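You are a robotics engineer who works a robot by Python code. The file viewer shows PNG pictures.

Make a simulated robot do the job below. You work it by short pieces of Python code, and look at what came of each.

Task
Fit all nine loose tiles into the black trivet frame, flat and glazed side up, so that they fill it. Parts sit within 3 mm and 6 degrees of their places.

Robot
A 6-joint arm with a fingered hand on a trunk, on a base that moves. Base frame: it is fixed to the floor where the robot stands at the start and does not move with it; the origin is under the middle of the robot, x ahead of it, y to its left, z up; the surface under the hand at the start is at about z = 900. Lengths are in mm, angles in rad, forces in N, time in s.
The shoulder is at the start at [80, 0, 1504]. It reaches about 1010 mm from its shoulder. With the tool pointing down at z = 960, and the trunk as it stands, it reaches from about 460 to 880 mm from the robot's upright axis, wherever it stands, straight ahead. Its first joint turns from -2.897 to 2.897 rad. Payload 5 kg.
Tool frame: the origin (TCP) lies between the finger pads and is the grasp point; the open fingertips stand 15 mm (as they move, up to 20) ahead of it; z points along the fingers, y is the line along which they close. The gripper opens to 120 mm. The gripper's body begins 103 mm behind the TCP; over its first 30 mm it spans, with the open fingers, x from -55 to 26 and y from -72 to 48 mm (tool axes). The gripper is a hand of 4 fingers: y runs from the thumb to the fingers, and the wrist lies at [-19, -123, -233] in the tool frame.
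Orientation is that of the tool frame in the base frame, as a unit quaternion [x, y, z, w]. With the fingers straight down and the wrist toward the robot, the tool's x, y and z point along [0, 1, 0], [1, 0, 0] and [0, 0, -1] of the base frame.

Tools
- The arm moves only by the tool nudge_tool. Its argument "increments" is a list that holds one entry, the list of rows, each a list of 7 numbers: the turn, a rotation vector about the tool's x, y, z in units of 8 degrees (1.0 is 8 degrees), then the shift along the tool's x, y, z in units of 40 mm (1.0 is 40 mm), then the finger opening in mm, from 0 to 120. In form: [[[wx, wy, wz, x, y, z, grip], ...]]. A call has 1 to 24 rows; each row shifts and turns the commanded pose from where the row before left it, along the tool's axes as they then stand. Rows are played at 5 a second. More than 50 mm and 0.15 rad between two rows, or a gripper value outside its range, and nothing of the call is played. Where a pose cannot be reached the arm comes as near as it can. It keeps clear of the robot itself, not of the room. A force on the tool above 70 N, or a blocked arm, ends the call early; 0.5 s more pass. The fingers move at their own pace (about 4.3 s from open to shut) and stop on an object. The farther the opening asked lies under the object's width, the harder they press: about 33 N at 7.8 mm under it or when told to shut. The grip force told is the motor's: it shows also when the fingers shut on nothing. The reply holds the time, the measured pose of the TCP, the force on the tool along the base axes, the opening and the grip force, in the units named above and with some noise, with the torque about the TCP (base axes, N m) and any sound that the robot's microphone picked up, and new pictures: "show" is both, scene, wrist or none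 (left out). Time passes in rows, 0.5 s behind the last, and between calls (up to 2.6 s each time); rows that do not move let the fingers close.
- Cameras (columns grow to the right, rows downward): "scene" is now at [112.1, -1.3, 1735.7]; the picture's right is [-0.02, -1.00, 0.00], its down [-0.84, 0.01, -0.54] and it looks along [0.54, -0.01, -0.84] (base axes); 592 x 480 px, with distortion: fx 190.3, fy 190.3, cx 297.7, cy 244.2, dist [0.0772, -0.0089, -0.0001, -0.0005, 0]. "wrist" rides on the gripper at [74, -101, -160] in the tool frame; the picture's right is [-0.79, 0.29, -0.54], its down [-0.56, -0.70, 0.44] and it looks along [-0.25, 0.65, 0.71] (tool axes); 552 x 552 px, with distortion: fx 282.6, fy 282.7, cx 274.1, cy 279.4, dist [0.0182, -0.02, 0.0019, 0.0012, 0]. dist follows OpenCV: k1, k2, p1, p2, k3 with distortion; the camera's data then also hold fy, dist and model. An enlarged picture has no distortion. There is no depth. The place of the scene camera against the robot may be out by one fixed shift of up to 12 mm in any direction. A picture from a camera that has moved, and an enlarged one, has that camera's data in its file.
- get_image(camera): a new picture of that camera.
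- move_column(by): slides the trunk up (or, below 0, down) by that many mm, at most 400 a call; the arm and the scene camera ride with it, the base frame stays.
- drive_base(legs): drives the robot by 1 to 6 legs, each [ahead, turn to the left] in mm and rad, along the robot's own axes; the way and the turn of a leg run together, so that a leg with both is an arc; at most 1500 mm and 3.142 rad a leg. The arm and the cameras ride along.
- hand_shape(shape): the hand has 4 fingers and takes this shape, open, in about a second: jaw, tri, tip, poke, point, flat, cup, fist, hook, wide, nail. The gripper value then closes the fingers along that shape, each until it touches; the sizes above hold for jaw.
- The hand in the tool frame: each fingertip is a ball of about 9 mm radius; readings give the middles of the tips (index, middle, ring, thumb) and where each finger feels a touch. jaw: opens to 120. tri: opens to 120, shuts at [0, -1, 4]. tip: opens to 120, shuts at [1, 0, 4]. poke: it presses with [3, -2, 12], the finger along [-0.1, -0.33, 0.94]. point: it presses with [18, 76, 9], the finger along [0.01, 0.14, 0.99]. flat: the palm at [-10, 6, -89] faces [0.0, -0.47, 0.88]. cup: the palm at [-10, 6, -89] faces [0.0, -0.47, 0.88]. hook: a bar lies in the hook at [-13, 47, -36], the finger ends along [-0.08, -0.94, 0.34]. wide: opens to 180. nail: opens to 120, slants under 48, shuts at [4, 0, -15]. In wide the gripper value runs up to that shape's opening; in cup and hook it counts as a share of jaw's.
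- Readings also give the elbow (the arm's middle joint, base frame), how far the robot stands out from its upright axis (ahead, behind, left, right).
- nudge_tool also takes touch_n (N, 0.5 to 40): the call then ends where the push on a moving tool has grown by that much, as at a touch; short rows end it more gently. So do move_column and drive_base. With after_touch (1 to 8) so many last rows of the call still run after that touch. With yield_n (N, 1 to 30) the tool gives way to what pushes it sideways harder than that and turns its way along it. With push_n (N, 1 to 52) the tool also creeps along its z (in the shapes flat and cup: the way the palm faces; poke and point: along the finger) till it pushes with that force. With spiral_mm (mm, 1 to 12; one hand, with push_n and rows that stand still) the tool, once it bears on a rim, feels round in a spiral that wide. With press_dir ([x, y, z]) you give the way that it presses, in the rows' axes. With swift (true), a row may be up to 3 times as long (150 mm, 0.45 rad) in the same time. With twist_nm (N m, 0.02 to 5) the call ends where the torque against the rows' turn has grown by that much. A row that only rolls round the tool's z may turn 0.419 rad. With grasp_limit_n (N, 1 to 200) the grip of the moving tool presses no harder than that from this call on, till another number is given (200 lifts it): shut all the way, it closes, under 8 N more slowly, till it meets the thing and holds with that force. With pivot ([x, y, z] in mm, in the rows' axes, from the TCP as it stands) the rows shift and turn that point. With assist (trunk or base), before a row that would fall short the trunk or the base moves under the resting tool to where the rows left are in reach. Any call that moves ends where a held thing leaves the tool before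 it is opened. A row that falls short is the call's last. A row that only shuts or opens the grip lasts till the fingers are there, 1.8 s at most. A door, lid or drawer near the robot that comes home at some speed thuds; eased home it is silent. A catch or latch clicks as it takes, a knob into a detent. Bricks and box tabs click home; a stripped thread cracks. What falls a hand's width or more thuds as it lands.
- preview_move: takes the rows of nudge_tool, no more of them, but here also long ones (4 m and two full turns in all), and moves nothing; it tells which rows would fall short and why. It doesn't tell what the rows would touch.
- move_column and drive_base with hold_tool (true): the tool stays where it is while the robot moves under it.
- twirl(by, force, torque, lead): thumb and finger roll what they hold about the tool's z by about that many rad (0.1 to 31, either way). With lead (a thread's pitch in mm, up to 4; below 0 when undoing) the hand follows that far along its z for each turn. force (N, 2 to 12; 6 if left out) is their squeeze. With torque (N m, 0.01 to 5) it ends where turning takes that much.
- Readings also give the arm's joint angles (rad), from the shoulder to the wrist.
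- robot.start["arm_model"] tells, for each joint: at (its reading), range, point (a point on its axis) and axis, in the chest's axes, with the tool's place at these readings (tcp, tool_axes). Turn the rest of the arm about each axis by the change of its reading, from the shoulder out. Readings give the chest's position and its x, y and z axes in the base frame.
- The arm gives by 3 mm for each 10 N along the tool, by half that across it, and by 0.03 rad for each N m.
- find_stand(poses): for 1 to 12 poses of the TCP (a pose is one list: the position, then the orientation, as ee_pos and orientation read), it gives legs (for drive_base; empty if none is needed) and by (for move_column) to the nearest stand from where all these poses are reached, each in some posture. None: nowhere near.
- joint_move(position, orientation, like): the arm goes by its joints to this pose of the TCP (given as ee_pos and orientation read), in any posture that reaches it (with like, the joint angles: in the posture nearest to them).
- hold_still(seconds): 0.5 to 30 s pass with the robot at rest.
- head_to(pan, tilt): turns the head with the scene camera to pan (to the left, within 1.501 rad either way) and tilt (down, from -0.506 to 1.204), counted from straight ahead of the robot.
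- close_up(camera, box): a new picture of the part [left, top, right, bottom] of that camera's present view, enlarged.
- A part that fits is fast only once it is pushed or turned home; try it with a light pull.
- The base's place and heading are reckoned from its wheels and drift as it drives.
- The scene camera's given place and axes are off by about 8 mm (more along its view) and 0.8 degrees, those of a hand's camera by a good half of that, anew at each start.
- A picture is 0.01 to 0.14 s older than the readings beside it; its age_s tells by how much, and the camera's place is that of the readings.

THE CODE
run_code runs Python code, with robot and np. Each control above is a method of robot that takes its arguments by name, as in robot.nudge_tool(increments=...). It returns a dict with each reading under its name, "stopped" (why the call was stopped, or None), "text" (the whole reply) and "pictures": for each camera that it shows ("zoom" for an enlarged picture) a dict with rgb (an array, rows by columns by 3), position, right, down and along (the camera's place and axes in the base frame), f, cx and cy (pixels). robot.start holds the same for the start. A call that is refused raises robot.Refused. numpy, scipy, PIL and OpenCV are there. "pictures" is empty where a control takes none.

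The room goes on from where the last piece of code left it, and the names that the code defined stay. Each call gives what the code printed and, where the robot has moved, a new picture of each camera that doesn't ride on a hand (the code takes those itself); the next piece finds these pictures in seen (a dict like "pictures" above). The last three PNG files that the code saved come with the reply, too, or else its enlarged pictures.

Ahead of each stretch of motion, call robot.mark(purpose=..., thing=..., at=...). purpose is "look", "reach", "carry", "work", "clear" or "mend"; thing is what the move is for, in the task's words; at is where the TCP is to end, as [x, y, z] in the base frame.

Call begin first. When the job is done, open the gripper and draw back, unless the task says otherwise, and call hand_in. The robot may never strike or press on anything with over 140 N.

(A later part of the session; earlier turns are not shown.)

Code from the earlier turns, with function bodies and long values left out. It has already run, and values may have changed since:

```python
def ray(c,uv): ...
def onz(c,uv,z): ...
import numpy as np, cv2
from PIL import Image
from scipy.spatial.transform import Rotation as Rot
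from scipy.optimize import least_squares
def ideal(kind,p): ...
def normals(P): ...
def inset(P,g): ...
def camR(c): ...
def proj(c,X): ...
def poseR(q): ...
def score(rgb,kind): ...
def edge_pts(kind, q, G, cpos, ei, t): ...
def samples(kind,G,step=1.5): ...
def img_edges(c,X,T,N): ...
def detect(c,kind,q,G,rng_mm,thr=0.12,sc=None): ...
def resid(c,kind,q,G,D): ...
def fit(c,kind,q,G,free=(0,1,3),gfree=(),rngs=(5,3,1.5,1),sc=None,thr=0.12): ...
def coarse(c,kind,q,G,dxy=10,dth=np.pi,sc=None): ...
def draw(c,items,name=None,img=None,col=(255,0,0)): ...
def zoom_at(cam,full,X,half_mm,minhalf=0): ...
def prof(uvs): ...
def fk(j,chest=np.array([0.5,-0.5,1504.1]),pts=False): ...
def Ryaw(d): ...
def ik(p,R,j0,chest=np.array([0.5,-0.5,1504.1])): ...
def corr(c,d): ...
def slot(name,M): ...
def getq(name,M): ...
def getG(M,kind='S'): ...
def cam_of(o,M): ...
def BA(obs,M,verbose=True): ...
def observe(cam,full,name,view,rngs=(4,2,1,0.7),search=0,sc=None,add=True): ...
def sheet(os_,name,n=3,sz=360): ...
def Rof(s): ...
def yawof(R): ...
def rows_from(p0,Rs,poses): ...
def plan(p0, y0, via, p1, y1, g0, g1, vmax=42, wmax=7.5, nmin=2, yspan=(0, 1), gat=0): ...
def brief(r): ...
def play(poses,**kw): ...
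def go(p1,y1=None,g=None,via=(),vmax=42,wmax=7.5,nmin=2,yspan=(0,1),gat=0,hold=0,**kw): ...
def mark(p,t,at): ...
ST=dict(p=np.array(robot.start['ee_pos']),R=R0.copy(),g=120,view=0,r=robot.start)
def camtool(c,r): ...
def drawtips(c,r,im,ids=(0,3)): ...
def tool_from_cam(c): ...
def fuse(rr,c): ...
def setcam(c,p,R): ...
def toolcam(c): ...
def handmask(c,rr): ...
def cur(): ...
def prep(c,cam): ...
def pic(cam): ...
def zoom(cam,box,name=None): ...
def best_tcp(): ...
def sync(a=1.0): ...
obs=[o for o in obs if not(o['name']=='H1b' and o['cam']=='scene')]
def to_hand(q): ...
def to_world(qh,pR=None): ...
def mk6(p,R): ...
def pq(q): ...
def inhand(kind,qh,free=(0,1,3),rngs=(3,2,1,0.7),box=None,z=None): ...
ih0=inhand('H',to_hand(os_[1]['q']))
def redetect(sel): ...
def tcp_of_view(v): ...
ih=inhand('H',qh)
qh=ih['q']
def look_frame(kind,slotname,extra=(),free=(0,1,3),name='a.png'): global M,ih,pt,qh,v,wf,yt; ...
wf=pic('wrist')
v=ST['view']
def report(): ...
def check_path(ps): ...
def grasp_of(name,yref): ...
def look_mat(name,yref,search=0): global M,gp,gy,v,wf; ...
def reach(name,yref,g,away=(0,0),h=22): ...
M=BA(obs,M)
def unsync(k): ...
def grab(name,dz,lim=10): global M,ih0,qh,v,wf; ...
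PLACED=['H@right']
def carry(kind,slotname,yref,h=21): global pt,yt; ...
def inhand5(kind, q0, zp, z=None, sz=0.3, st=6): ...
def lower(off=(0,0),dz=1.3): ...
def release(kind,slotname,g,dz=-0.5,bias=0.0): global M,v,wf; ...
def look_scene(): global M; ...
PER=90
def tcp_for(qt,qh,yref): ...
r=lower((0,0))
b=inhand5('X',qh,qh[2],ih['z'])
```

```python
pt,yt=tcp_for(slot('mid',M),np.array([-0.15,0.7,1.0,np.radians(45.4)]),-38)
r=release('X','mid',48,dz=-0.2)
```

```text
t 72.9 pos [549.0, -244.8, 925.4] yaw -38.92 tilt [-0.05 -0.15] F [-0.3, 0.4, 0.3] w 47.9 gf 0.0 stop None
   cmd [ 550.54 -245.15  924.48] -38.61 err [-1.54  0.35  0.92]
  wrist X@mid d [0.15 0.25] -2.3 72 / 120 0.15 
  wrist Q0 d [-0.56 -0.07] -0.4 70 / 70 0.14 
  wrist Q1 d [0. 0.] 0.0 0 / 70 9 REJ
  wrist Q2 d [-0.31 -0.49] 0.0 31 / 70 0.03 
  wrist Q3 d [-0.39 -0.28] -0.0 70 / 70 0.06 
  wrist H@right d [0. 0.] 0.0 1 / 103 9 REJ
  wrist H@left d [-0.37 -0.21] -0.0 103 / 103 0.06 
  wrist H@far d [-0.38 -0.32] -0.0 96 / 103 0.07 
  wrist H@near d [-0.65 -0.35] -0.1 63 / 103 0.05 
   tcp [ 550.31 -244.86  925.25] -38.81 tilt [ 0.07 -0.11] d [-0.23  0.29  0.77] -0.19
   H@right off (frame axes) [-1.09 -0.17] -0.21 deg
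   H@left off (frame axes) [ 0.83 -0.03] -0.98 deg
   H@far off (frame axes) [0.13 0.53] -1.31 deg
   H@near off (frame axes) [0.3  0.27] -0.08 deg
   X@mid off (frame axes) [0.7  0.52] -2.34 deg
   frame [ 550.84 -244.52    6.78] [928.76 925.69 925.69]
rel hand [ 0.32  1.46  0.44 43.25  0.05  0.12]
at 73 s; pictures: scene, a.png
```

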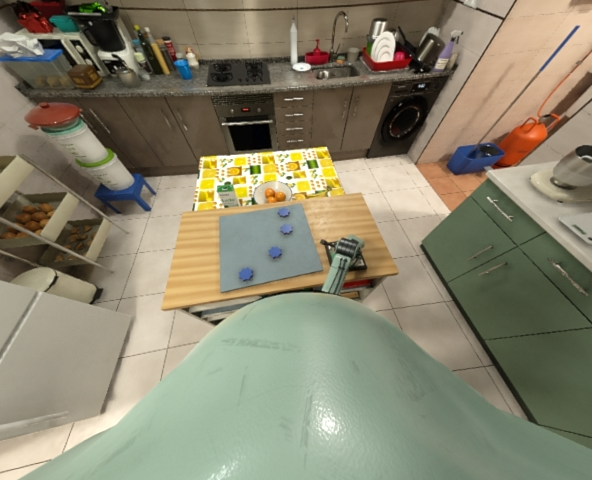

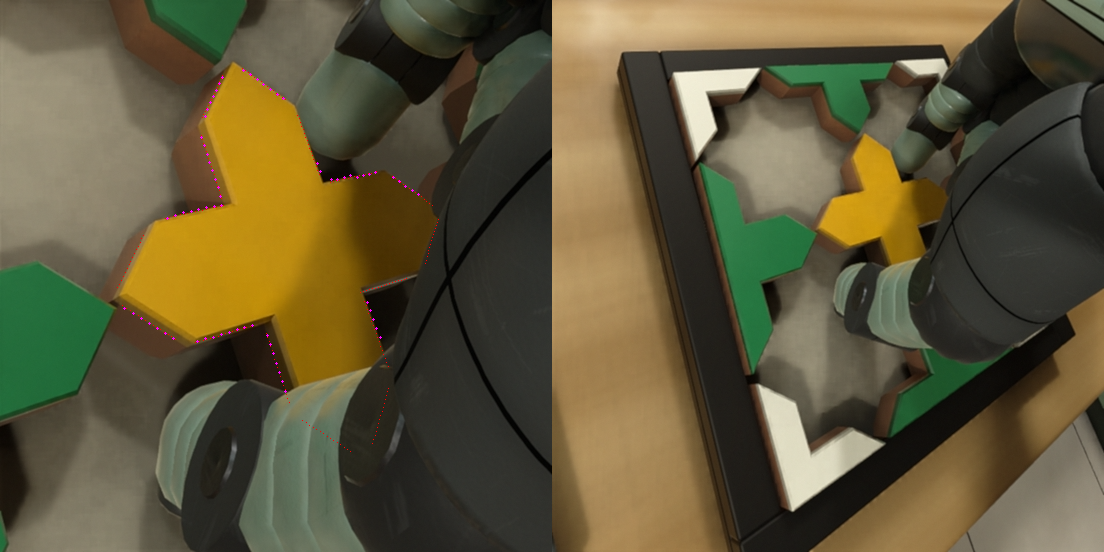

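```python
def wire(c,kind,q,im,col=(255,0,0),deep=False):
    G=getG(M,kind); R=poseR(q)
    for ins,d in ([(G['g']+G['c'],0)]+([(G['g'],11.7),(G['g']+2,16)] if deep else [])):
        P=inset(ideal(kind,G['p']),ins); u=proj(c,np.c_[P,np.full(len(P),-d)]@R.T+q[:3])
        for a in u: cv2.circle(im,(int(a[0]*16),int(a[1]*16)),24,col,-1,cv2.LINE_AA,4)
    return im
def camnow(z,cam='wrist'): return corr(z,M[cam]+M.get('v%s%d'%(cam[0],ST['view']),0))
ims=[]
for off in ([20,0],[0,20],[-12,-12]):
    X=slot('mid',M)[:3]+poseR(slot('mid',M))@np.r_[off,0]
    z=zoom_at('wrist',camnow(wf),X,24); c=camnow(z); im=np.clip(z['rgb']*1.25,0,255).astype(np.uint8)
    wire(c,'X',getq('X@mid',M),im); wire(c,'X',slot('mid',M),im,(0,0,255))
    for k in PLACED[:4]: wire(c,'H',getq(k,M),im)
    ims.append(im)
sheet(ims,'a.png',3,552)
```

```text
at 73 s; pictures: a.png
```

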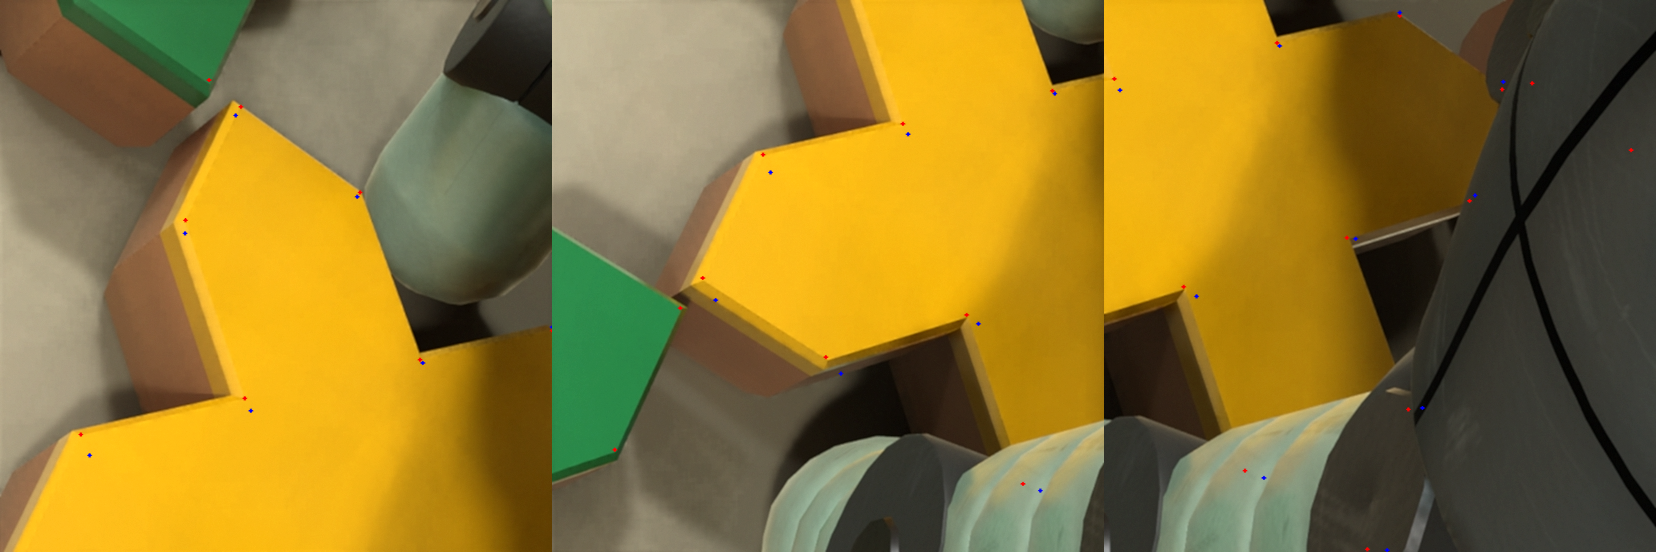

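```python
z=zoom_at('wrist',camnow(wf),slot('mid',M)[:3]+poseR(slot('mid',M))@np.r_[20,0,0],24); c=camnow(z); qx=getq('X@mid',M)
for uv in ([162,233],[113,270],[104,297]):
    s=least_squares(lambda x:(proj(c,poseR(qx)@np.r_[inset(ideal('X',70),0.5+x[0])[2],-x[1]]+qx[:3])[0]-uv),[0,5]); print('inset, depth',s.x)
PER=45
r=reach('S2',-40,65)
look_mat('S2',-40); print(r['fingertips'])
look_scene()
```

```text
inset, depth [0.3  3.11]
inset, depth [ 0.22 11.52]
inset, depth [ 1.96 16.79]
  path rows 12 ik err 0.0 joint margin 0.50
t 75.7 pos [717.4, 39.0, 949.2] yaw -45.08 tilt [-0.02 -0.26] F [0.0, 1.2, 0.1] w 62.0 gf 0.1 stop None
   cmd [714.84  38.79 950.76] -45.23 err [ 2.56  0.21 -1.56]
  wrist S2 d [0.48 0.16] 0.0 91 / 128 0.09 
  wrist S1 d [0.57 0.25] -0.0 128 / 128 0.07 
  wrist Q0 d [1.08 0.01] 0.2 67 / 70 0.06 
  wrist Q1 d [0. 0.] 0.0 0 / 70 9 REJ
  wrist Q2 d [0. 0.] 0.0 0 / 70 9 REJ
  wrist Q3 d [1.01 0.08] 0.0 70 / 70 0.03 
   tcp [716.37  38.71 949.32] -45.18 tilt [-0.03 -0.25] d [ 1.53 -0.08 -1.44] 0.05
grasp [714.85  38.79 928.74] -45.24 wrist [0.74 1.07 6.12] z [928.74 925.69 925.7 ] [('X', 0.33), ('H@right', 0.39), ('H@far', 0.33), ('H@right', 0.41), ('H@right', 0.34), ('H@far', 0.79)]
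[[-0.3, 41.1, 4.9], [-10.6, -3.9, -55.1], [-32.0, -8.8, -66.1], [0.4, -42.7, 4.0]]
  scene H@right d [-0.07 -0.72] -0.1 98 / 103 0.23 
  scene H@left d [-0.26  0.01] 0.1 103 / 103 0.09 
  scene H@far d [0.61 0.12] -0.1 101 / 103 0.5 REJ
  scene H@near d [-0.09 -0.12] -0.1 103 / 103 0.02 
  scene X@mid d [-0.12 -0.23] 0.0 118 / 120 0.33 
   H@right off (frame axes) [-1.09 -0.19] -0.21 deg
   H@left off (frame axes) [ 0.82 -0.03] -0.98 deg
   H@far off (frame axes) [0.13 0.52] -1.31 deg
   H@near off (frame axes) [0.3  0.27] -0.08 deg
   X@mid off (frame axes) [0.69 0.45] -2.34 deg
   frame [ 550.84 -244.52    6.78] [928.73 925.7  925.69]
at 76 s; pictures: scene, a.png, b.png
```

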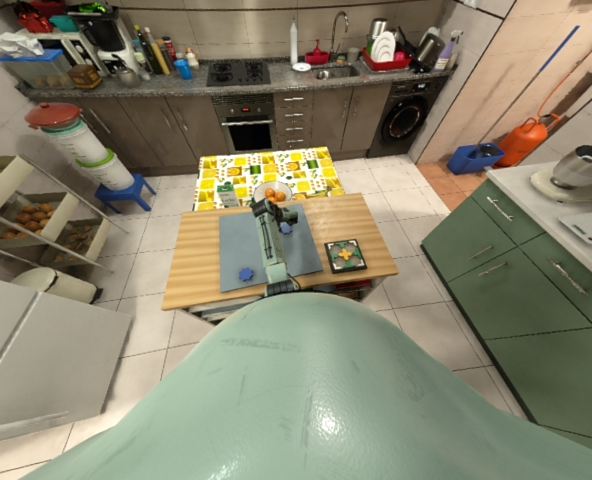

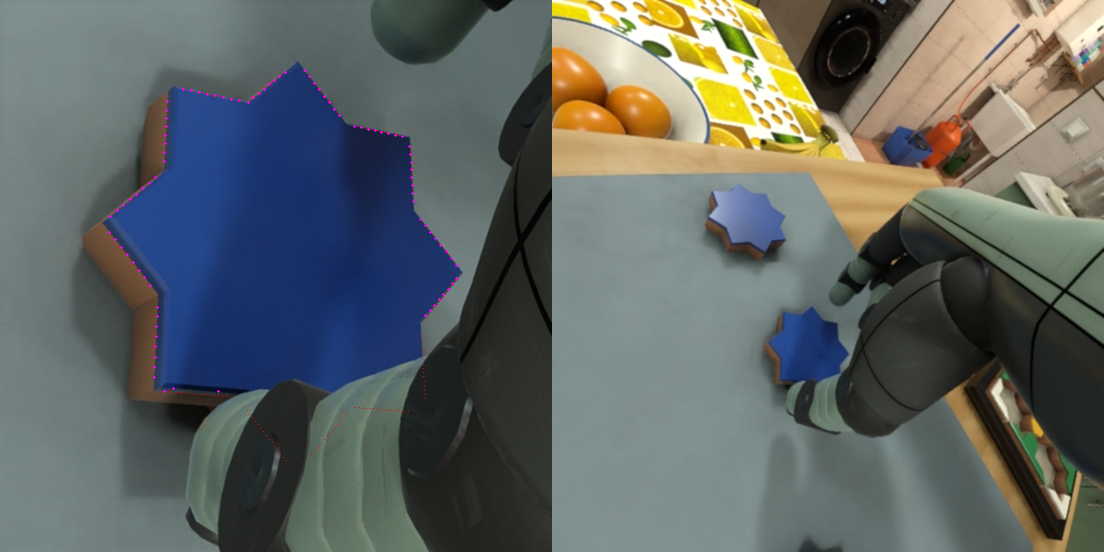

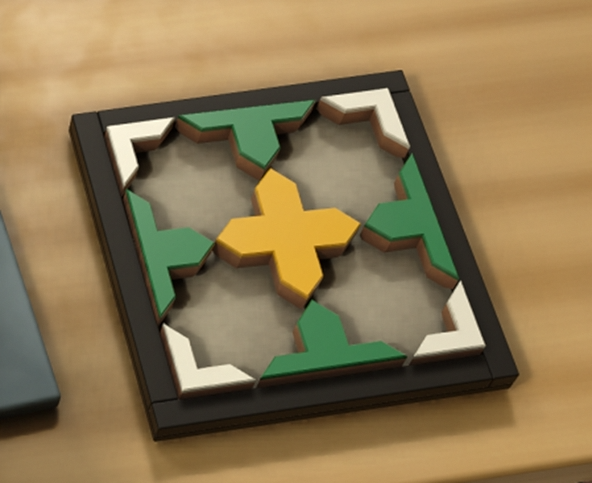

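```python
r=grab('S2',1.0)
a=inhand5('S',qh,qh[2],ih0['z'])
```

```text
t 78.3 pos [714.8, 39.5, 929.9] yaw -45.08 tilt [ 0.04 -0.11] F [0.6, -0.3, 0.3] w 50.6 gf 10.0 stop None
   cmd [714.85  38.79 929.74] -45.24 err [-0.05  0.71  0.16]
[[-0.5, 34.2, 3.9], [-10.8, -4.0, -62.6], [-32.9, -8.2, -71.2], [0.0, -35.0, 3.3]] [[-0.1, 27.6, 4.3], None, None, [1.3, -26.9, 2.8]]
  wrist S1 d [0.3  0.65] -0.0 128 / 128 0.04 
  wrist Q0 d [0.61 0.7 ] 0.1 67 / 70 0.04 
  wrist Q1 d [0. 0.] 0.0 0 / 70 9 REJ
  wrist Q2 d [0. 0.] 0.0 0 / 70 9 REJ
  wrist Q3 d [0.5  0.59] -0.0 21 / 70 0.0 REJ
   tcp [714.96  38.69 930.06] -45.12 tilt [ 0.04 -0.2 ] d [ 0.11 -0.1   0.32] 0.12
  inhand [ 0.32  0.44 -1.35 22.84  0.12  0.17] 69 / 128 0.085
  inhand5 [ 0.24  0.48 -1.33 22.77  0.44  0.66] +- [0.17 0.08 0.25 0.09 0.23 0.21] 71 0.008
at 78 s; pictures: scene, a.png
```

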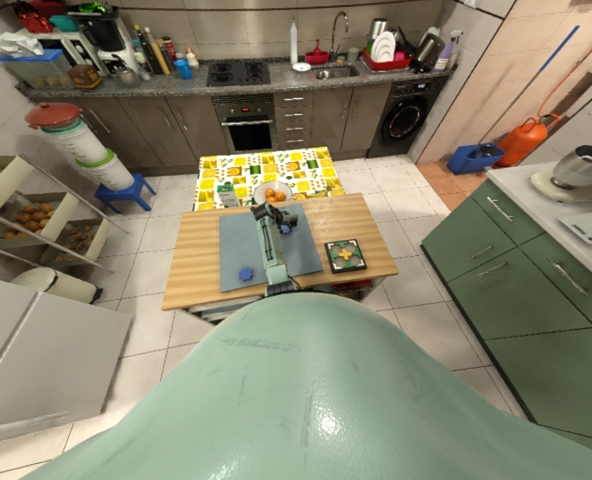

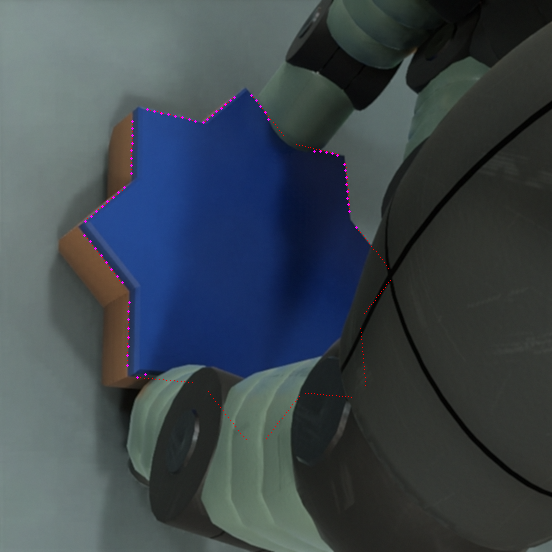

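```python
r=carry('S','fl',-16)
os_=look_frame('S','fl',PLACED)
b=inhand5('S',qh,qh[2],ih['z']); b6=inhand5('S',qh,qh[2],ih['z'],sz=5); a6=inhand5('S',qh,qh[2],ih0['z'],sz=5)
```

```text
path rows 12 ik err 0.0 joint margin 0.54
t 81.2 pos [581.9, -205.8, 948.3] yaw -16.42 tilt [ 0.07 -0.09] F [0.5, -0.1, -0.3] w 50.0 gf 10.4 stop None
   cmd [ 581.05 -205.97  948.03] -16.06 err [0.85 0.17 0.27]
[[0.1, 33.5, 3.6], [-11.1, -3.0, -68.5], [-32.7, -6.1, -77.3], [0.0, -35.0, 3.3]] [[-0.1, 28.1, 3.4], None, None, [0.3, -26.6, 3.1]]
  inhand [ 0.22  0.04 -1.35 22.03  0.12  0.17] 69 / 128 0.066
  wrist Q0 d [ 0.56 -0.13] -0.1 70 / 70 0.09 
  wrist Q1 d [1.06 0.  ] 0.0 63 / 70 0.09 
  wrist Q2 d [0. 0.] 0.0 0 / 70 9 REJ
  wrist Q3 d [1.27 0.15] 0.6 44 / 70 0.11 
  wrist H@right d [ 0.04 -0.08] -0.1 33 / 103 0.05 
  wrist H@left d [ 0.71 -0.17] 0.0 87 / 103 0.06 
  wrist H@far d [ 0.33 -0.14] -0.0 9 / 103 0.03 REJ
  wrist H@near d [ 0.6  -0.08] 0.1 103 / 103 0.06 
  wrist X@mid d [ 0.67 -0.17] -0.5 20 / 120 0.08 REJ
   tcp [ 580.8  -205.36  947.95] -16.50 tilt [-0.03 -0.14] d [-0.25  0.61 -0.09] -0.45
frame [ 550.88 -244.53    6.79] [928.72 925.69 925.69] target [ 581.28 -205.63  927.04] -15.25 tile-slot [-0.47  0.26 20.9  -1.25] [0.02 0.16]
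  inhand5 [ 0.28  0.06 -1.33 21.9  -0.33  0.6 ] +- [0.19 0.09 0.26 0.11 0.27 0.23] 69 0.056
  inhand5 [ 0.22  0.08 -1.25 21.89 -0.3   0.64] +- [0.38 0.18 0.55 0.11 0.32 0.3 ] 69 0.075
  inhand5 [ 0.17  0.52 -1.22 22.76  0.45  0.72] +- [0.28 0.14 0.42 0.09 0.24 0.26] 71 0.01
at 81 s; pictures: scene, a.png
```

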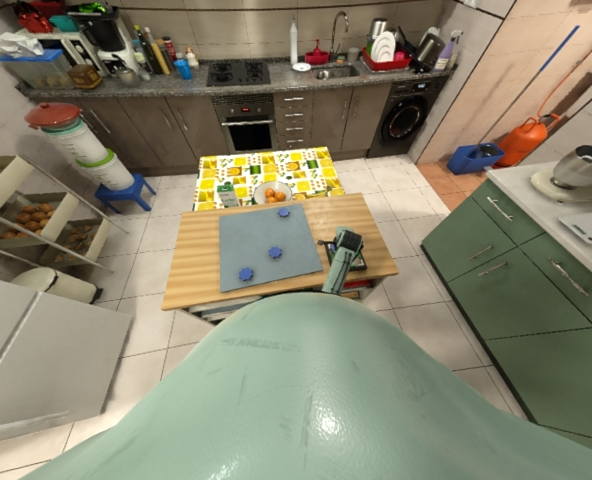

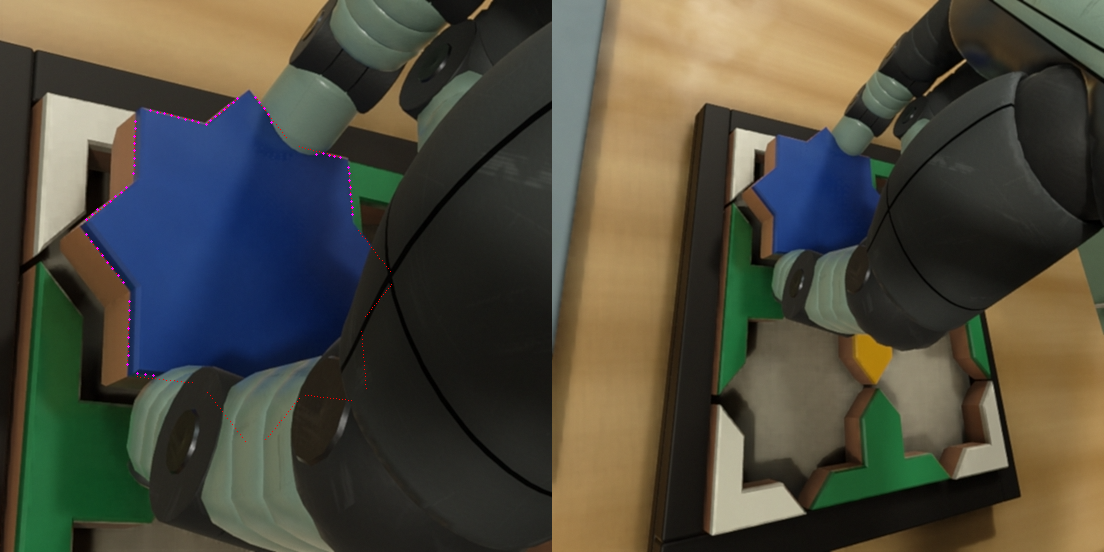

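```python
def star_lower(off,ztcp=939.3):
    unsync(0.3); P=np.r_[pt[:2]+off,ztcp]
    return go(P,yt,via=[np.r_[P[:2],ST['p'][2]-2]],vmax=3,yspan=(0,0.5),touch_n=2.5,hold=2)
r=star_lower([0.25,0.3]); print(r['fingertips'],r.get('touch'),r.get('mean force'))
def fit_all(cam,full,names):
    # present poses of placed tiles against their slots, not added to the adjustment
    out={}; Rf=poseR(slot('mid',M))
    for k in names:
        q=getq(k,M); cen=q[:3]+poseR(q)@({'H':[12,0,0]}.get(k[0],[0,0,0]))
        z=zoom_at(cam,camnow(full,cam),cen,46,34 if cam=='scene' else 44); c=camnow(z,cam)
        q2,_,D,e=fit(c,k[0],q,getG(M),rngs=(3,1.5,1,.7)); d=q2-slot(k.split('@')[1],M); out[k]=(q2,len(D['ei'])/D['n'],e)
        print('   now',k,(Rf.T@d[:3])[:2],'%.2f deg'%np.degrees(d[3]),len(D['ei']),round(e,2))
    return out
os_=look_frame('S','fl'); b=inhand5('S',qh,qh[2],ih['z'],sz=1); _=fit_all('wrist',wf,PLACED)
```

```text
t 82.8 pos [580.5, -206.1, 939.8] yaw -15.27 tilt [ 0.05 -0.25] F [0.8, 0.5, 0.6] w 50.0 gf 9.7 stop None
   cmd [ 581.53 -205.33  939.3 ] -15.25 err [-1.03 -0.77  0.5 ]
[[0.1, 33.5, 3.6], [-11.1, -3.0, -68.5], [-32.7, -6.1, -77.3], [0.0, -35.0, 3.3]] [[-0.2, 27.6, 5.6], None, None, [0.8, -27.7, 3.6]] [0.63, 0.09, 0.22]
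  inhand [ 0.26  0.07 -1.35 21.98  0.12  0.17] 64 / 128 0.067
  wrist Q0 d [-0.69 -0.08] -0.1 70 / 70 0.07 
  wrist Q1 d [-0.1  -0.69] 0.0 64 / 70 0.06 
  wrist Q2 d [0. 0.] 0.0 0 / 70 9 REJ
  wrist Q3 d [-0.41 -0.01] 0.0 58 / 70 0.07 
   tcp [ 580.79 -205.95  940.1 ] -15.30 tilt [ 0.06 -0.16] d [-0.74 -0.62  0.8 ] -0.05
frame [ 550.86 -244.54    6.79] [928.72 925.69 925.69] target [ 581.21 -205.65  927.04] -15.19 tile-slot [-0.42 -0.31 13.05 -0.1 ] [0.   0.08]
  inhand5 [ 0.67 -0.01 -1.7  21.78 -0.98  0.76] +- [0.3  0.16 0.45 0.11 0.28 0.32] 65 0.079
   now H@right [-1.51 -0.49] -1.12 deg 42 0.12
   now H@left [ 1.04 -0.13] -1.04 deg 86 0.06
   now H@far [-0.07  0.52] -1.03 deg 12 0.02
   now H@near [0.25 0.29] -0.09 deg 103 0.06
   now X@mid [0.66 0.19] -2.82 deg 20 0.09
at 83 s; pictures: scene, a.png
```

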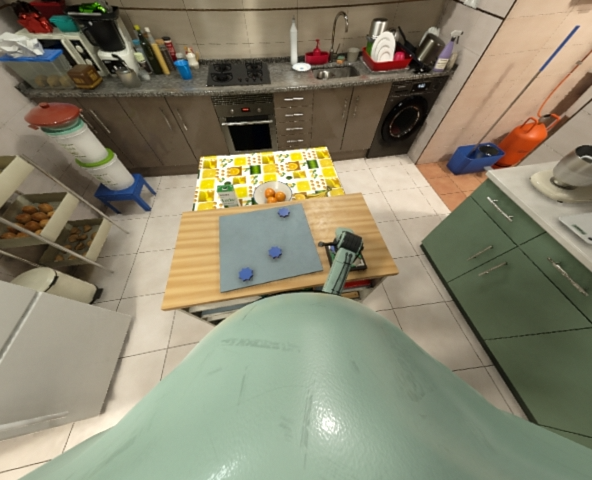

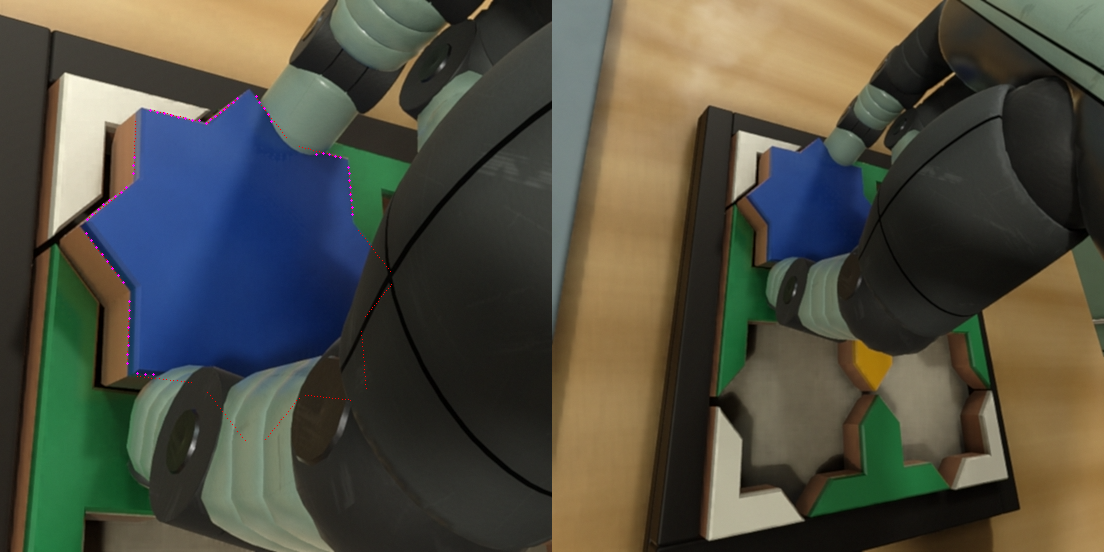

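```python
def star_release(slotname,off,ztcp=939.4,g=62):
    global wf,v,M
    Rr=Ryaw(yt); P=np.r_[pt[:2]+off,ztcp]
    r=play([(P,Rr,0),(P,Rr,0),(P,Rr,g)])
    wf=pic('wrist'); v=ST['view']; nm='S@'+slotname
    for k in ['Q0','Q1','Q2','Q3']: observe('wrist',wf,k,v,rngs=(3,1.5,1,.7))
    M=BA(obs,M,False); sync()
    M[nm]=slot(slotname,M)[[0,1,3]]; PLACED.append(nm)
    star_check(nm); return r
def star_check(nm):
    out=fit_all('wrist',wf,PLACED)
    z1=zoom_at('wrist',camnow(wf),getq(nm,M),50); c=camnow(z1)
    q6,_,D,e=fit(c,'S',np.r_[out[nm][0],0,0],getG(M),free=range(6),rngs=(4,3,2,1,.7,.7,.7)); print('6dof',pq(q6)-np.r_[pq(slot(nm[2:],M)),0,0],len(D['ei']),e)
    z=zoom_at('wrist',corr(wf,M['wrist']),slot('mid',M),105)
    sheet([draw(c,[('S',q6,getG(M),None)]),z['rgb']],'a.png',2,552)
r=star_release('fl',[0.25,0.3])
```

```text
t 84.7 pos [581.5, -205.8, 939.3] yaw -14.86 tilt [-0.09 -0.07] F [-1.3, -0.5, 0.8] w 62.8 gf 0.1 stop None
   cmd [ 581.46 -205.35  939.4 ] -15.19 err [ 0.04 -0.45 -0.1 ]
  wrist Q0 d [-0.22 -0.19] -0.1 70 / 70 0.11 
  wrist Q1 d [ 0.18 -0.46] -0.1 68 / 70 0.07 
  wrist Q2 d [0. 0.] 0.0 0 / 70 9 REJ
  wrist Q3 d [-0.23 -0.27] 0.3 62 / 70 0.07 
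   tcp [ 581.74 -205.07  939.5 ] -14.79 tilt [-0.1  -0.09] d [0.28 0.28 0.1 ] 0.40
   now H@right [-1.74 -0.28] -0.30 deg 36 0.05
   now H@left [-0.29  0.26] -0.86 deg 84 0.04
   now H@far [ 0.5  -0.36] -0.07 deg 29 0.03
   now H@near [0.27 0.26] -0.08 deg 103 0.06
   now X@mid [-0.57  0.17] 0.12 deg 15 0.02
   now S@fl [-1.   -0.73] -0.12 deg 85 0.2
6dof [-1.2  -0.55  0.72 -0.23  0.64  0.79] 84 0.07461613670049017
at 85 s; pictures: scene, a.png
```

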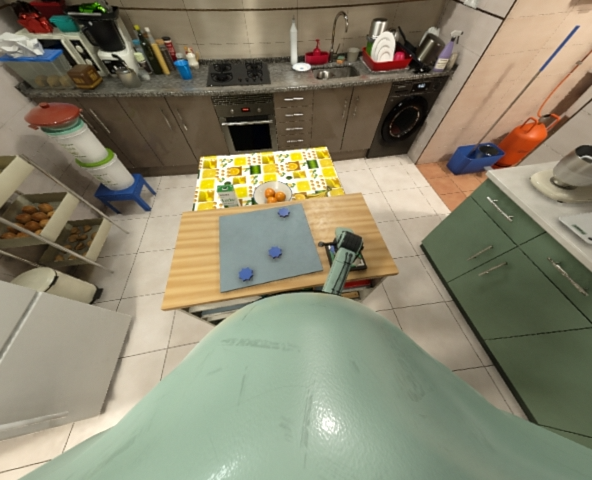

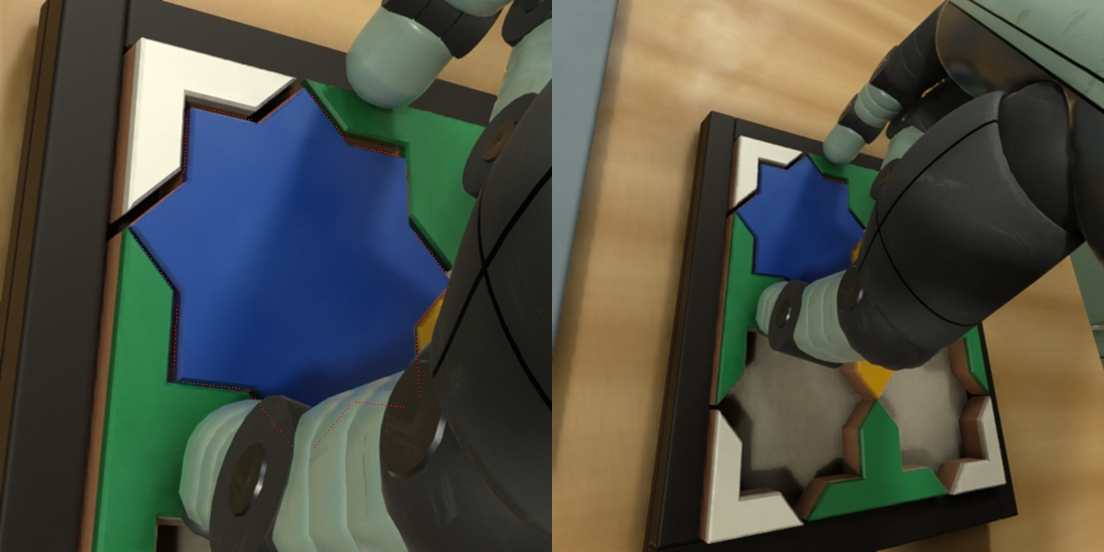

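```python
r=reach('S1',-16,65)
look_mat('S1',-16)
def look_scene():
    out=fit_all('scene',pic('scene'),PLACED); zoom('scene',[318,232,374,278],'b.png'); return out
NOW=look_scene()
```

```text
path rows 12 ik err 0.0 joint margin 0.65
t 87.6 pos [830.7, 51.3, 951.7] yaw -19.54 tilt [-0.23  0.12] F [-0.1, -1.0, 1.3] w 64.6 gf 0.1 stop None
   cmd [830.57  52.57 950.72] -19.30 err [ 0.13 -1.27  0.98]
  wrist S1 d [ 0.35 -0.15] -0.0 100 / 128 0.08 
  wrist Q1 d [0. 0.] 0.0 0 / 70 9 REJ
   tcp [830.43  51.28 951.39] -19.58 tilt [-0.23  0.13] d [-0.14 -1.29  0.67] -0.27
grasp [830.59  52.56 928.72] -19.31 wrist [0.71 1.05 6.15] z [928.72 925.7  925.69] [('X', 0.33), ('H@right', 0.37), ('H@right', 0.32), ('H@far', 0.34), ('H@right', 0.44), ('H@right', 0.36), ('H@far', 0.76), ('H@right', 0.46), ('X@mid', 0.32)]
   now H@right [-1.28 -0.82] -0.38 deg 98 0.25
   now H@left [-0.77  0.37] -0.63 deg 101 0.23
   now H@far [ 1.18 -0.33] -0.13 deg 102 0.32
   now H@near [0.24 0.26] -0.26 deg 103 0.22
   now X@mid [-0.39 -0.32] -0.97 deg 119 0.28
   now S@fl [-0.18 -0.53] -0.16 deg 128 0.24
at 88 s; pictures: scene, a.png, b.png
```

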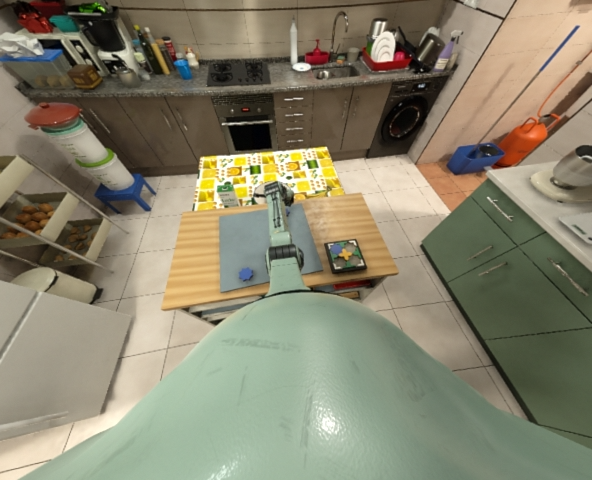

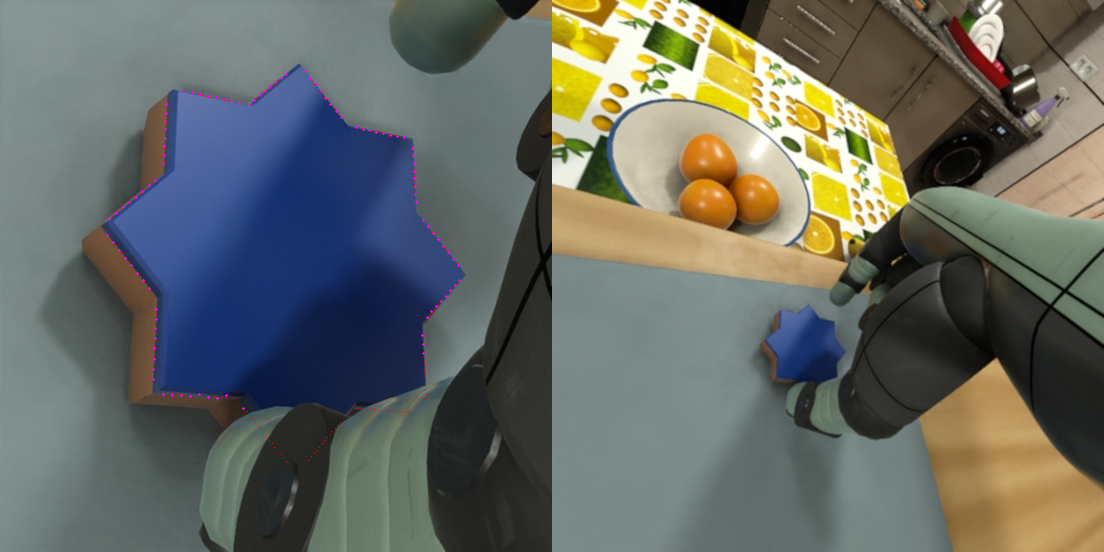

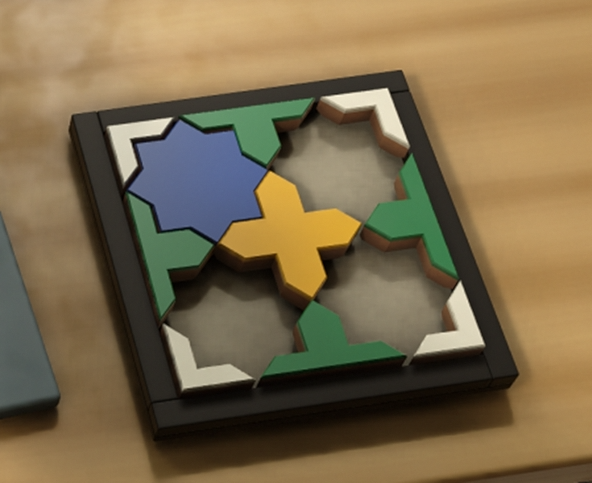

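```python
r=grab('S1',1.0)
assert r['stopped'] is None and 45<r['grip_width']<56 and len(ih0['D']['ei'])>35 and qh[2]>-2.1
r=carry('S','nr',-16)
os_=look_frame('S','nr'); b=inhand5('S',qh,qh[2],ih['z'],sz=1); _=fit_all('wrist',wf,PLACED)
```

```text
t 90.5 pos [830.6, 52.7, 929.2] yaw -19.54 tilt [0.03 0.16] F [0.6, -0.2, 0.2] w 50.0 gf 9.6 stop None
   cmd [830.59  52.56 929.72] -19.31 err [ 0.01  0.14 -0.52]
[[0.1, 32.6, 4.2], [-10.7, -3.5, -62.6], [-33.5, -8.2, -70.6], [0.0, -35.0, 3.5]] [[0.2, 27.5, 5.0], None, None, [1.4, -28.0, 3.2]]
  wrist Q1 d [0. 0.] 0.0 0 / 70 9 REJ
   tcp [830.56  52.71 928.97] -19.44 tilt [0.02 0.04] d [-0.03  0.15 -0.76] -0.13
  inhand [ 0.11  0.42 -0.24 22.6  -0.05  0.01] 75 / 128 0.059
  path rows 17 ik err 0.0 joint margin 0.62
t 94.4 pos [522.3, -283.0, 945.4] yaw -15.69 tilt [ 0.07 -0.09] F [0.9, 0.1, -0.7] w 50.2 gf 10.3 stop None
   cmd [ 520.   -283.81  946.94] -15.82 err [ 2.3   0.81 -1.54]
[[0.1, 32.6, 4.2], [-10.6, -3.2, -68.8], [-33.5, -5.1, -78.2], [0.0, -35.0, 3.5]] [[-0.3, 27.2, 5.0], None, None, [1.7, -27.8, 4.2]]
  inhand [ 0.1   0.39 -0.24 22.4  -0.05  0.01] 66 / 128 0.148
  wrist Q0 d [0.4  0.51] -0.0 70 / 70 0.04 
  wrist Q1 d [0. 0.] 0.0 0 / 70 9 REJ
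  wrist Q2 d [0.33 0.25] -0.1 65 / 70 0.02 
  wrist Q3 d [0.44 0.39] -0.0 48 / 70 0.02 
   tcp [ 521.85 -283.91  945.05] -15.66 tilt [ 0.02 -0.08] d [ 1.85 -0.09 -1.89] 0.15
frame [ 550.85 -244.52    6.78] [928.74 925.72 925.71] target [ 520.02 -283.76  925.96] -15.62 tile-slot [ 1.83 -0.15 19.09 -0.05] [-0.12 -0.  ]
  inhand5 [-0.56  0.79  0.97 22.17 -0.62  1.11] +- [0.33 0.16 0.49 0.1  0.33 0.29] 66 0.08
   now H@right [-1.12 -0.18] -0.23 deg 2 9
   now H@left [-0.31  0.61] -0.69 deg 87 0.1
   now H@far [ 0.71 -0.17] -0.60 deg 81 0.18
   now H@near [ 0.58 -0.02] -0.00 deg 86 0.05
   now X@mid [-0.81 -0.2 ] -0.05 deg 105 0.18
   now S@fl [-0.54 -0.46] -0.08 deg 79 0.1
at 94 s; pictures: scene, a.png
```

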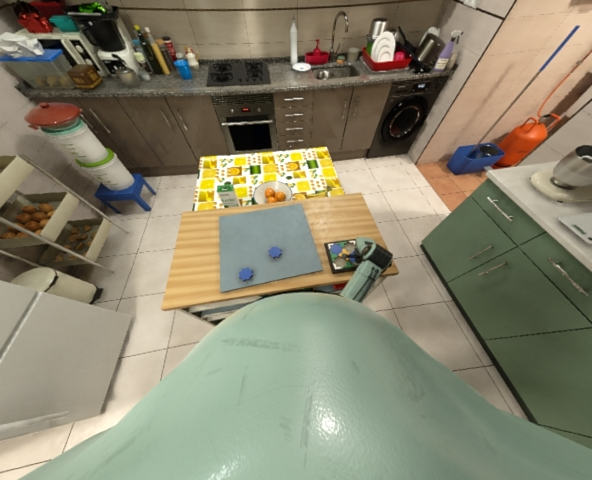

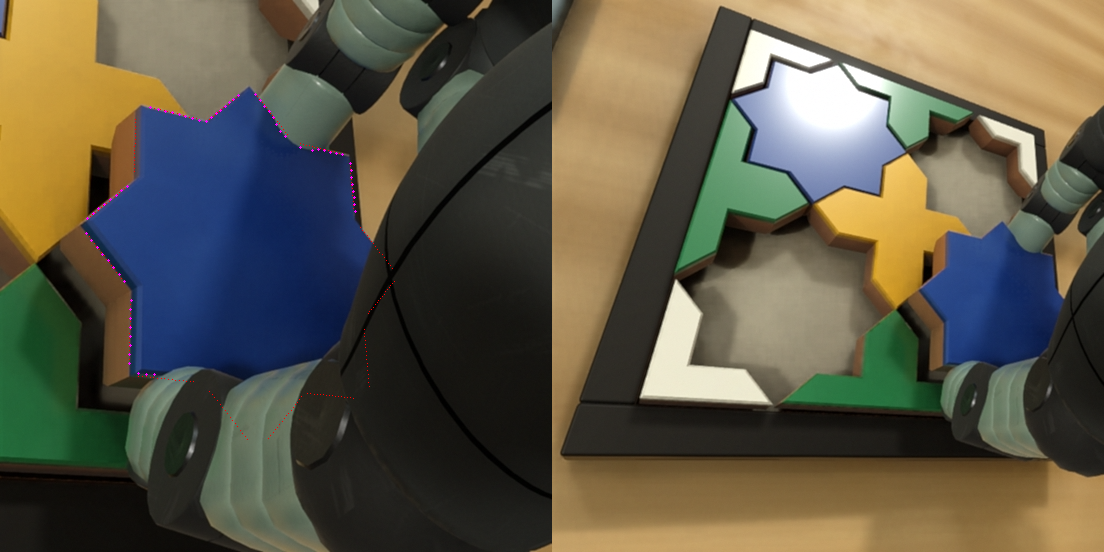

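```python
r=star_lower([-0.3,-0.2],939.5); print(r['fingertips'],r.get('touch'),r.get('mean force'))
os_=look_frame('S','nr'); b=inhand5('S',qh,qh[2],ih['z'],sz=.5)
```

```text
t 95.7 pos [521.7, -283.9, 940.7] yaw -15.69 tilt [ 0.07 -0.09] F [-0.1, -0.3, -0.2] w 50.2 gf 9.8 stop None
   cmd [ 519.72 -283.96  939.5 ] -15.62 err [1.98 0.06 1.2 ]
[[0.1, 32.6, 4.2], [-10.6, -3.2, -68.8], [-33.5, -5.1, -78.2], [0.0, -35.0, 3.5]] [[0.0, 28.3, 5.3], None, None, [0.9, -28.2, 3.1]] [-0.45, 0.29, -0.65]
  inhand [ 0.13  0.38 -0.24 22.41 -0.05  0.01] 63 / 128 0.104
  wrist Q0 d [0.35 0.49] -0.0 70 / 70 0.05 
  wrist Q1 d [0. 0.] 0.0 0 / 70 9 REJ
  wrist Q2 d [0.48 0.2 ] -0.1 67 / 70 0.01 
  wrist Q3 d [2.17 0.67] -0.0 50 / 70 0.06 
   tcp [ 521.01 -284.34  940.37] -15.69 tilt [ 0.07 -0.17] d [ 1.29 -0.38  0.87] -0.07
frame [ 550.85 -244.5     6.78] [928.75 925.74 925.72] target [ 520.01 -283.72  925.98] -15.63 tile-slot [ 1.   -0.62 14.39 -0.06] [-0.21 -0.05]
  inhand5 [ 0.04  0.55  0.2  22.23 -1.03  0.75] +- [0.27 0.13 0.38 0.11 0.33 0.28] 63 0.07
at 96 s; pictures: scene, a.png
```

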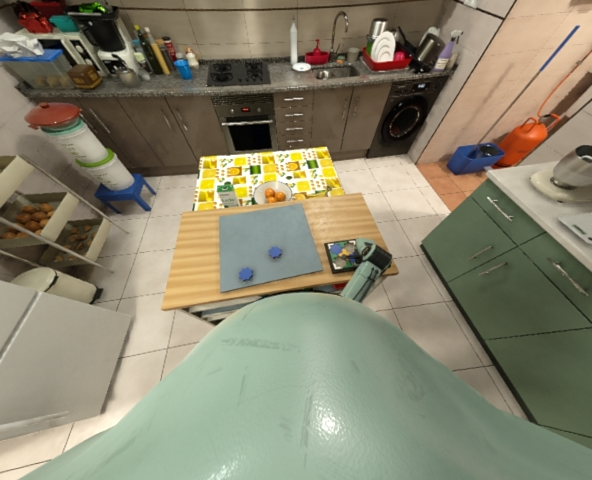

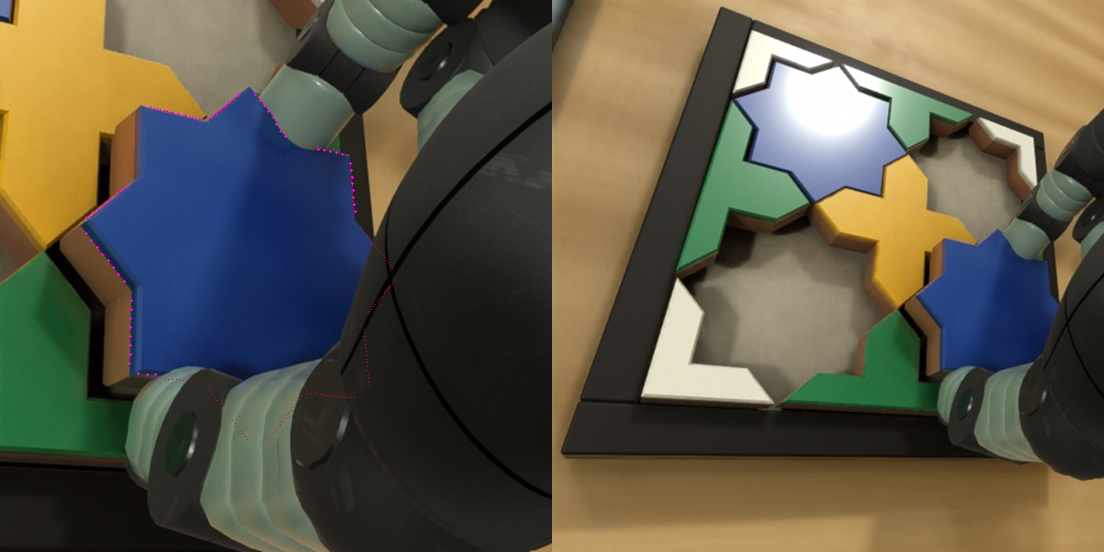

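```python
for o in obs:
    if o['view']==v and o['name']=='Q3': o['skip']=True; o['e']=0
r=star_release('nr',[-0.3,-0.15],939.5)
```

```text
t 97.6 pos [518.8, -282.7, 940.0] yaw -15.69 tilt [ 0.14 -0.18] F [-0.5, -0.1, 1.6] w 64.3 gf 0.0 stop None
   cmd [ 519.71 -283.87  939.5 ] -15.63 err [-0.91  1.17  0.5 ]
  wrist Q0 d [-0.19  0.46] -0.0 70 / 70 0.07 
  wrist Q1 d [0. 0.] 0.0 5 / 70 9 REJ
  wrist Q2 d [-0.26  0.31] -0.1 60 / 70 0.01 
  wrist Q3 d [1.59 0.63] -0.0 50 / 70 0.05 
   tcp [ 518.82 -283.25  939.78] -15.69 tilt [ 0.15 -0.17] d [-0.89  0.62  0.28] -0.05
   now H@right [ 1.87 -1.13] 0.24 deg 50 0.1
   now H@left [-0.39  0.59] -0.67 deg 87 0.1
   now H@far [ 0.57 -0.34] -0.16 deg 83 0.09
   now H@near [-0.34  0.44] -0.55 deg 84 0.07
   now X@mid [-0.45 -0.12] 0.12 deg 97 0.15
   now S@fl [-0.4  -0.39] 0.00 deg 79 0.09
   now S@nr [ 0.83 -0.66] -0.18 deg 92 0.18
6dof [ 1.77 -1.3  -1.68  0.09 -1.   -0.73] 94 0.12388283029793203
at 98 s; pictures: scene, a.png
```

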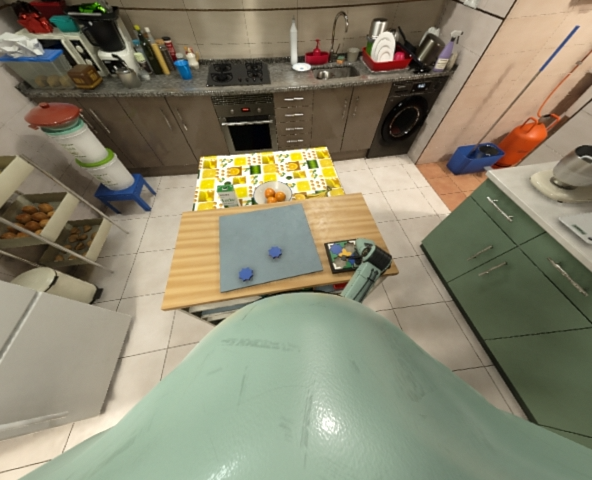

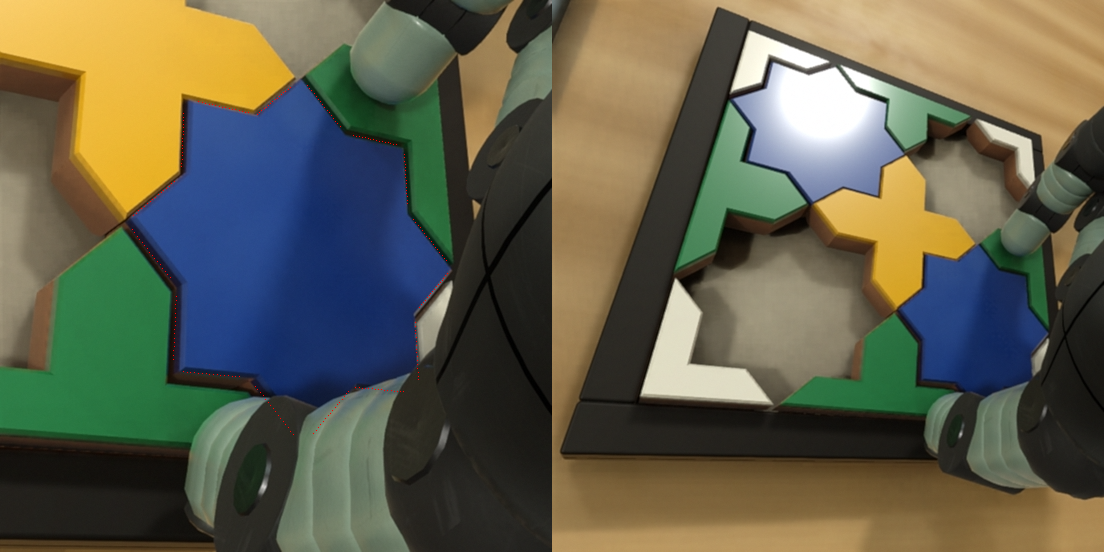

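```python
for o in obs:
    if o['view']==v and o['name']=='Q3': o['skip']=True; o['e']=0
r=reach('S3',-10,65)
look_mat('S3',-10)
NOW=look_scene()
```

```text
path rows 13 ik err 0.0 joint margin 0.49
t 100.7 pos [574.0, 92.8, 949.4] yaw 5.68 tilt [-0.07 -0.25] F [0.9, 0.7, 0.6] w 64.2 gf 0.1 stop None
   cmd [575.86  94.65 950.75] 5.56 err [-1.86 -1.85 -1.35]
  wrist S3 d [-0.68 -0.22] -0.1 97 / 128 0.05 
  wrist Q2 d [-0.96 -1.07] 0.0 63 / 70 0.01 
  wrist Q3 d [-0.93 -0.83] -0.1 62 / 70 0.03 
   tcp [575.06  92.66 949.35] 5.71 tilt [-0.07 -0.2 ] d [-0.81 -1.98 -1.4 ] 0.15
grasp [575.85  94.65 928.71] 5.55 wrist [0.74 1.1  6.19] z [928.71 925.72 925.71] [('X', 0.33), ('H@right', 0.37), ('H@right', 0.32), ('H@far', 0.34), ('H@right', 0.43), ('H@right', 0.36), ('H@far', 0.76), ('H@right', 0.45), ('X@mid', 0.32)]
   now H@right [ 1.45 -1.74] -0.02 deg 103 0.19
   now H@left [-0.61  0.38] -0.66 deg 103 0.28
   now H@far [ 1.31 -0.3 ] -0.18 deg 102 0.28
   now H@near [-0.63  0.68] -0.72 deg 103 0.23
   now X@mid [-0.05 -0.26] -0.42 deg 120 0.43
   now S@fl [-0.27 -0.32] 0.06 deg 128 0.2
   now S@nr [ 0.76 -0.9 ] -0.10 deg 128 0.37
at 101 s; pictures: scene, a.png, b.png
```

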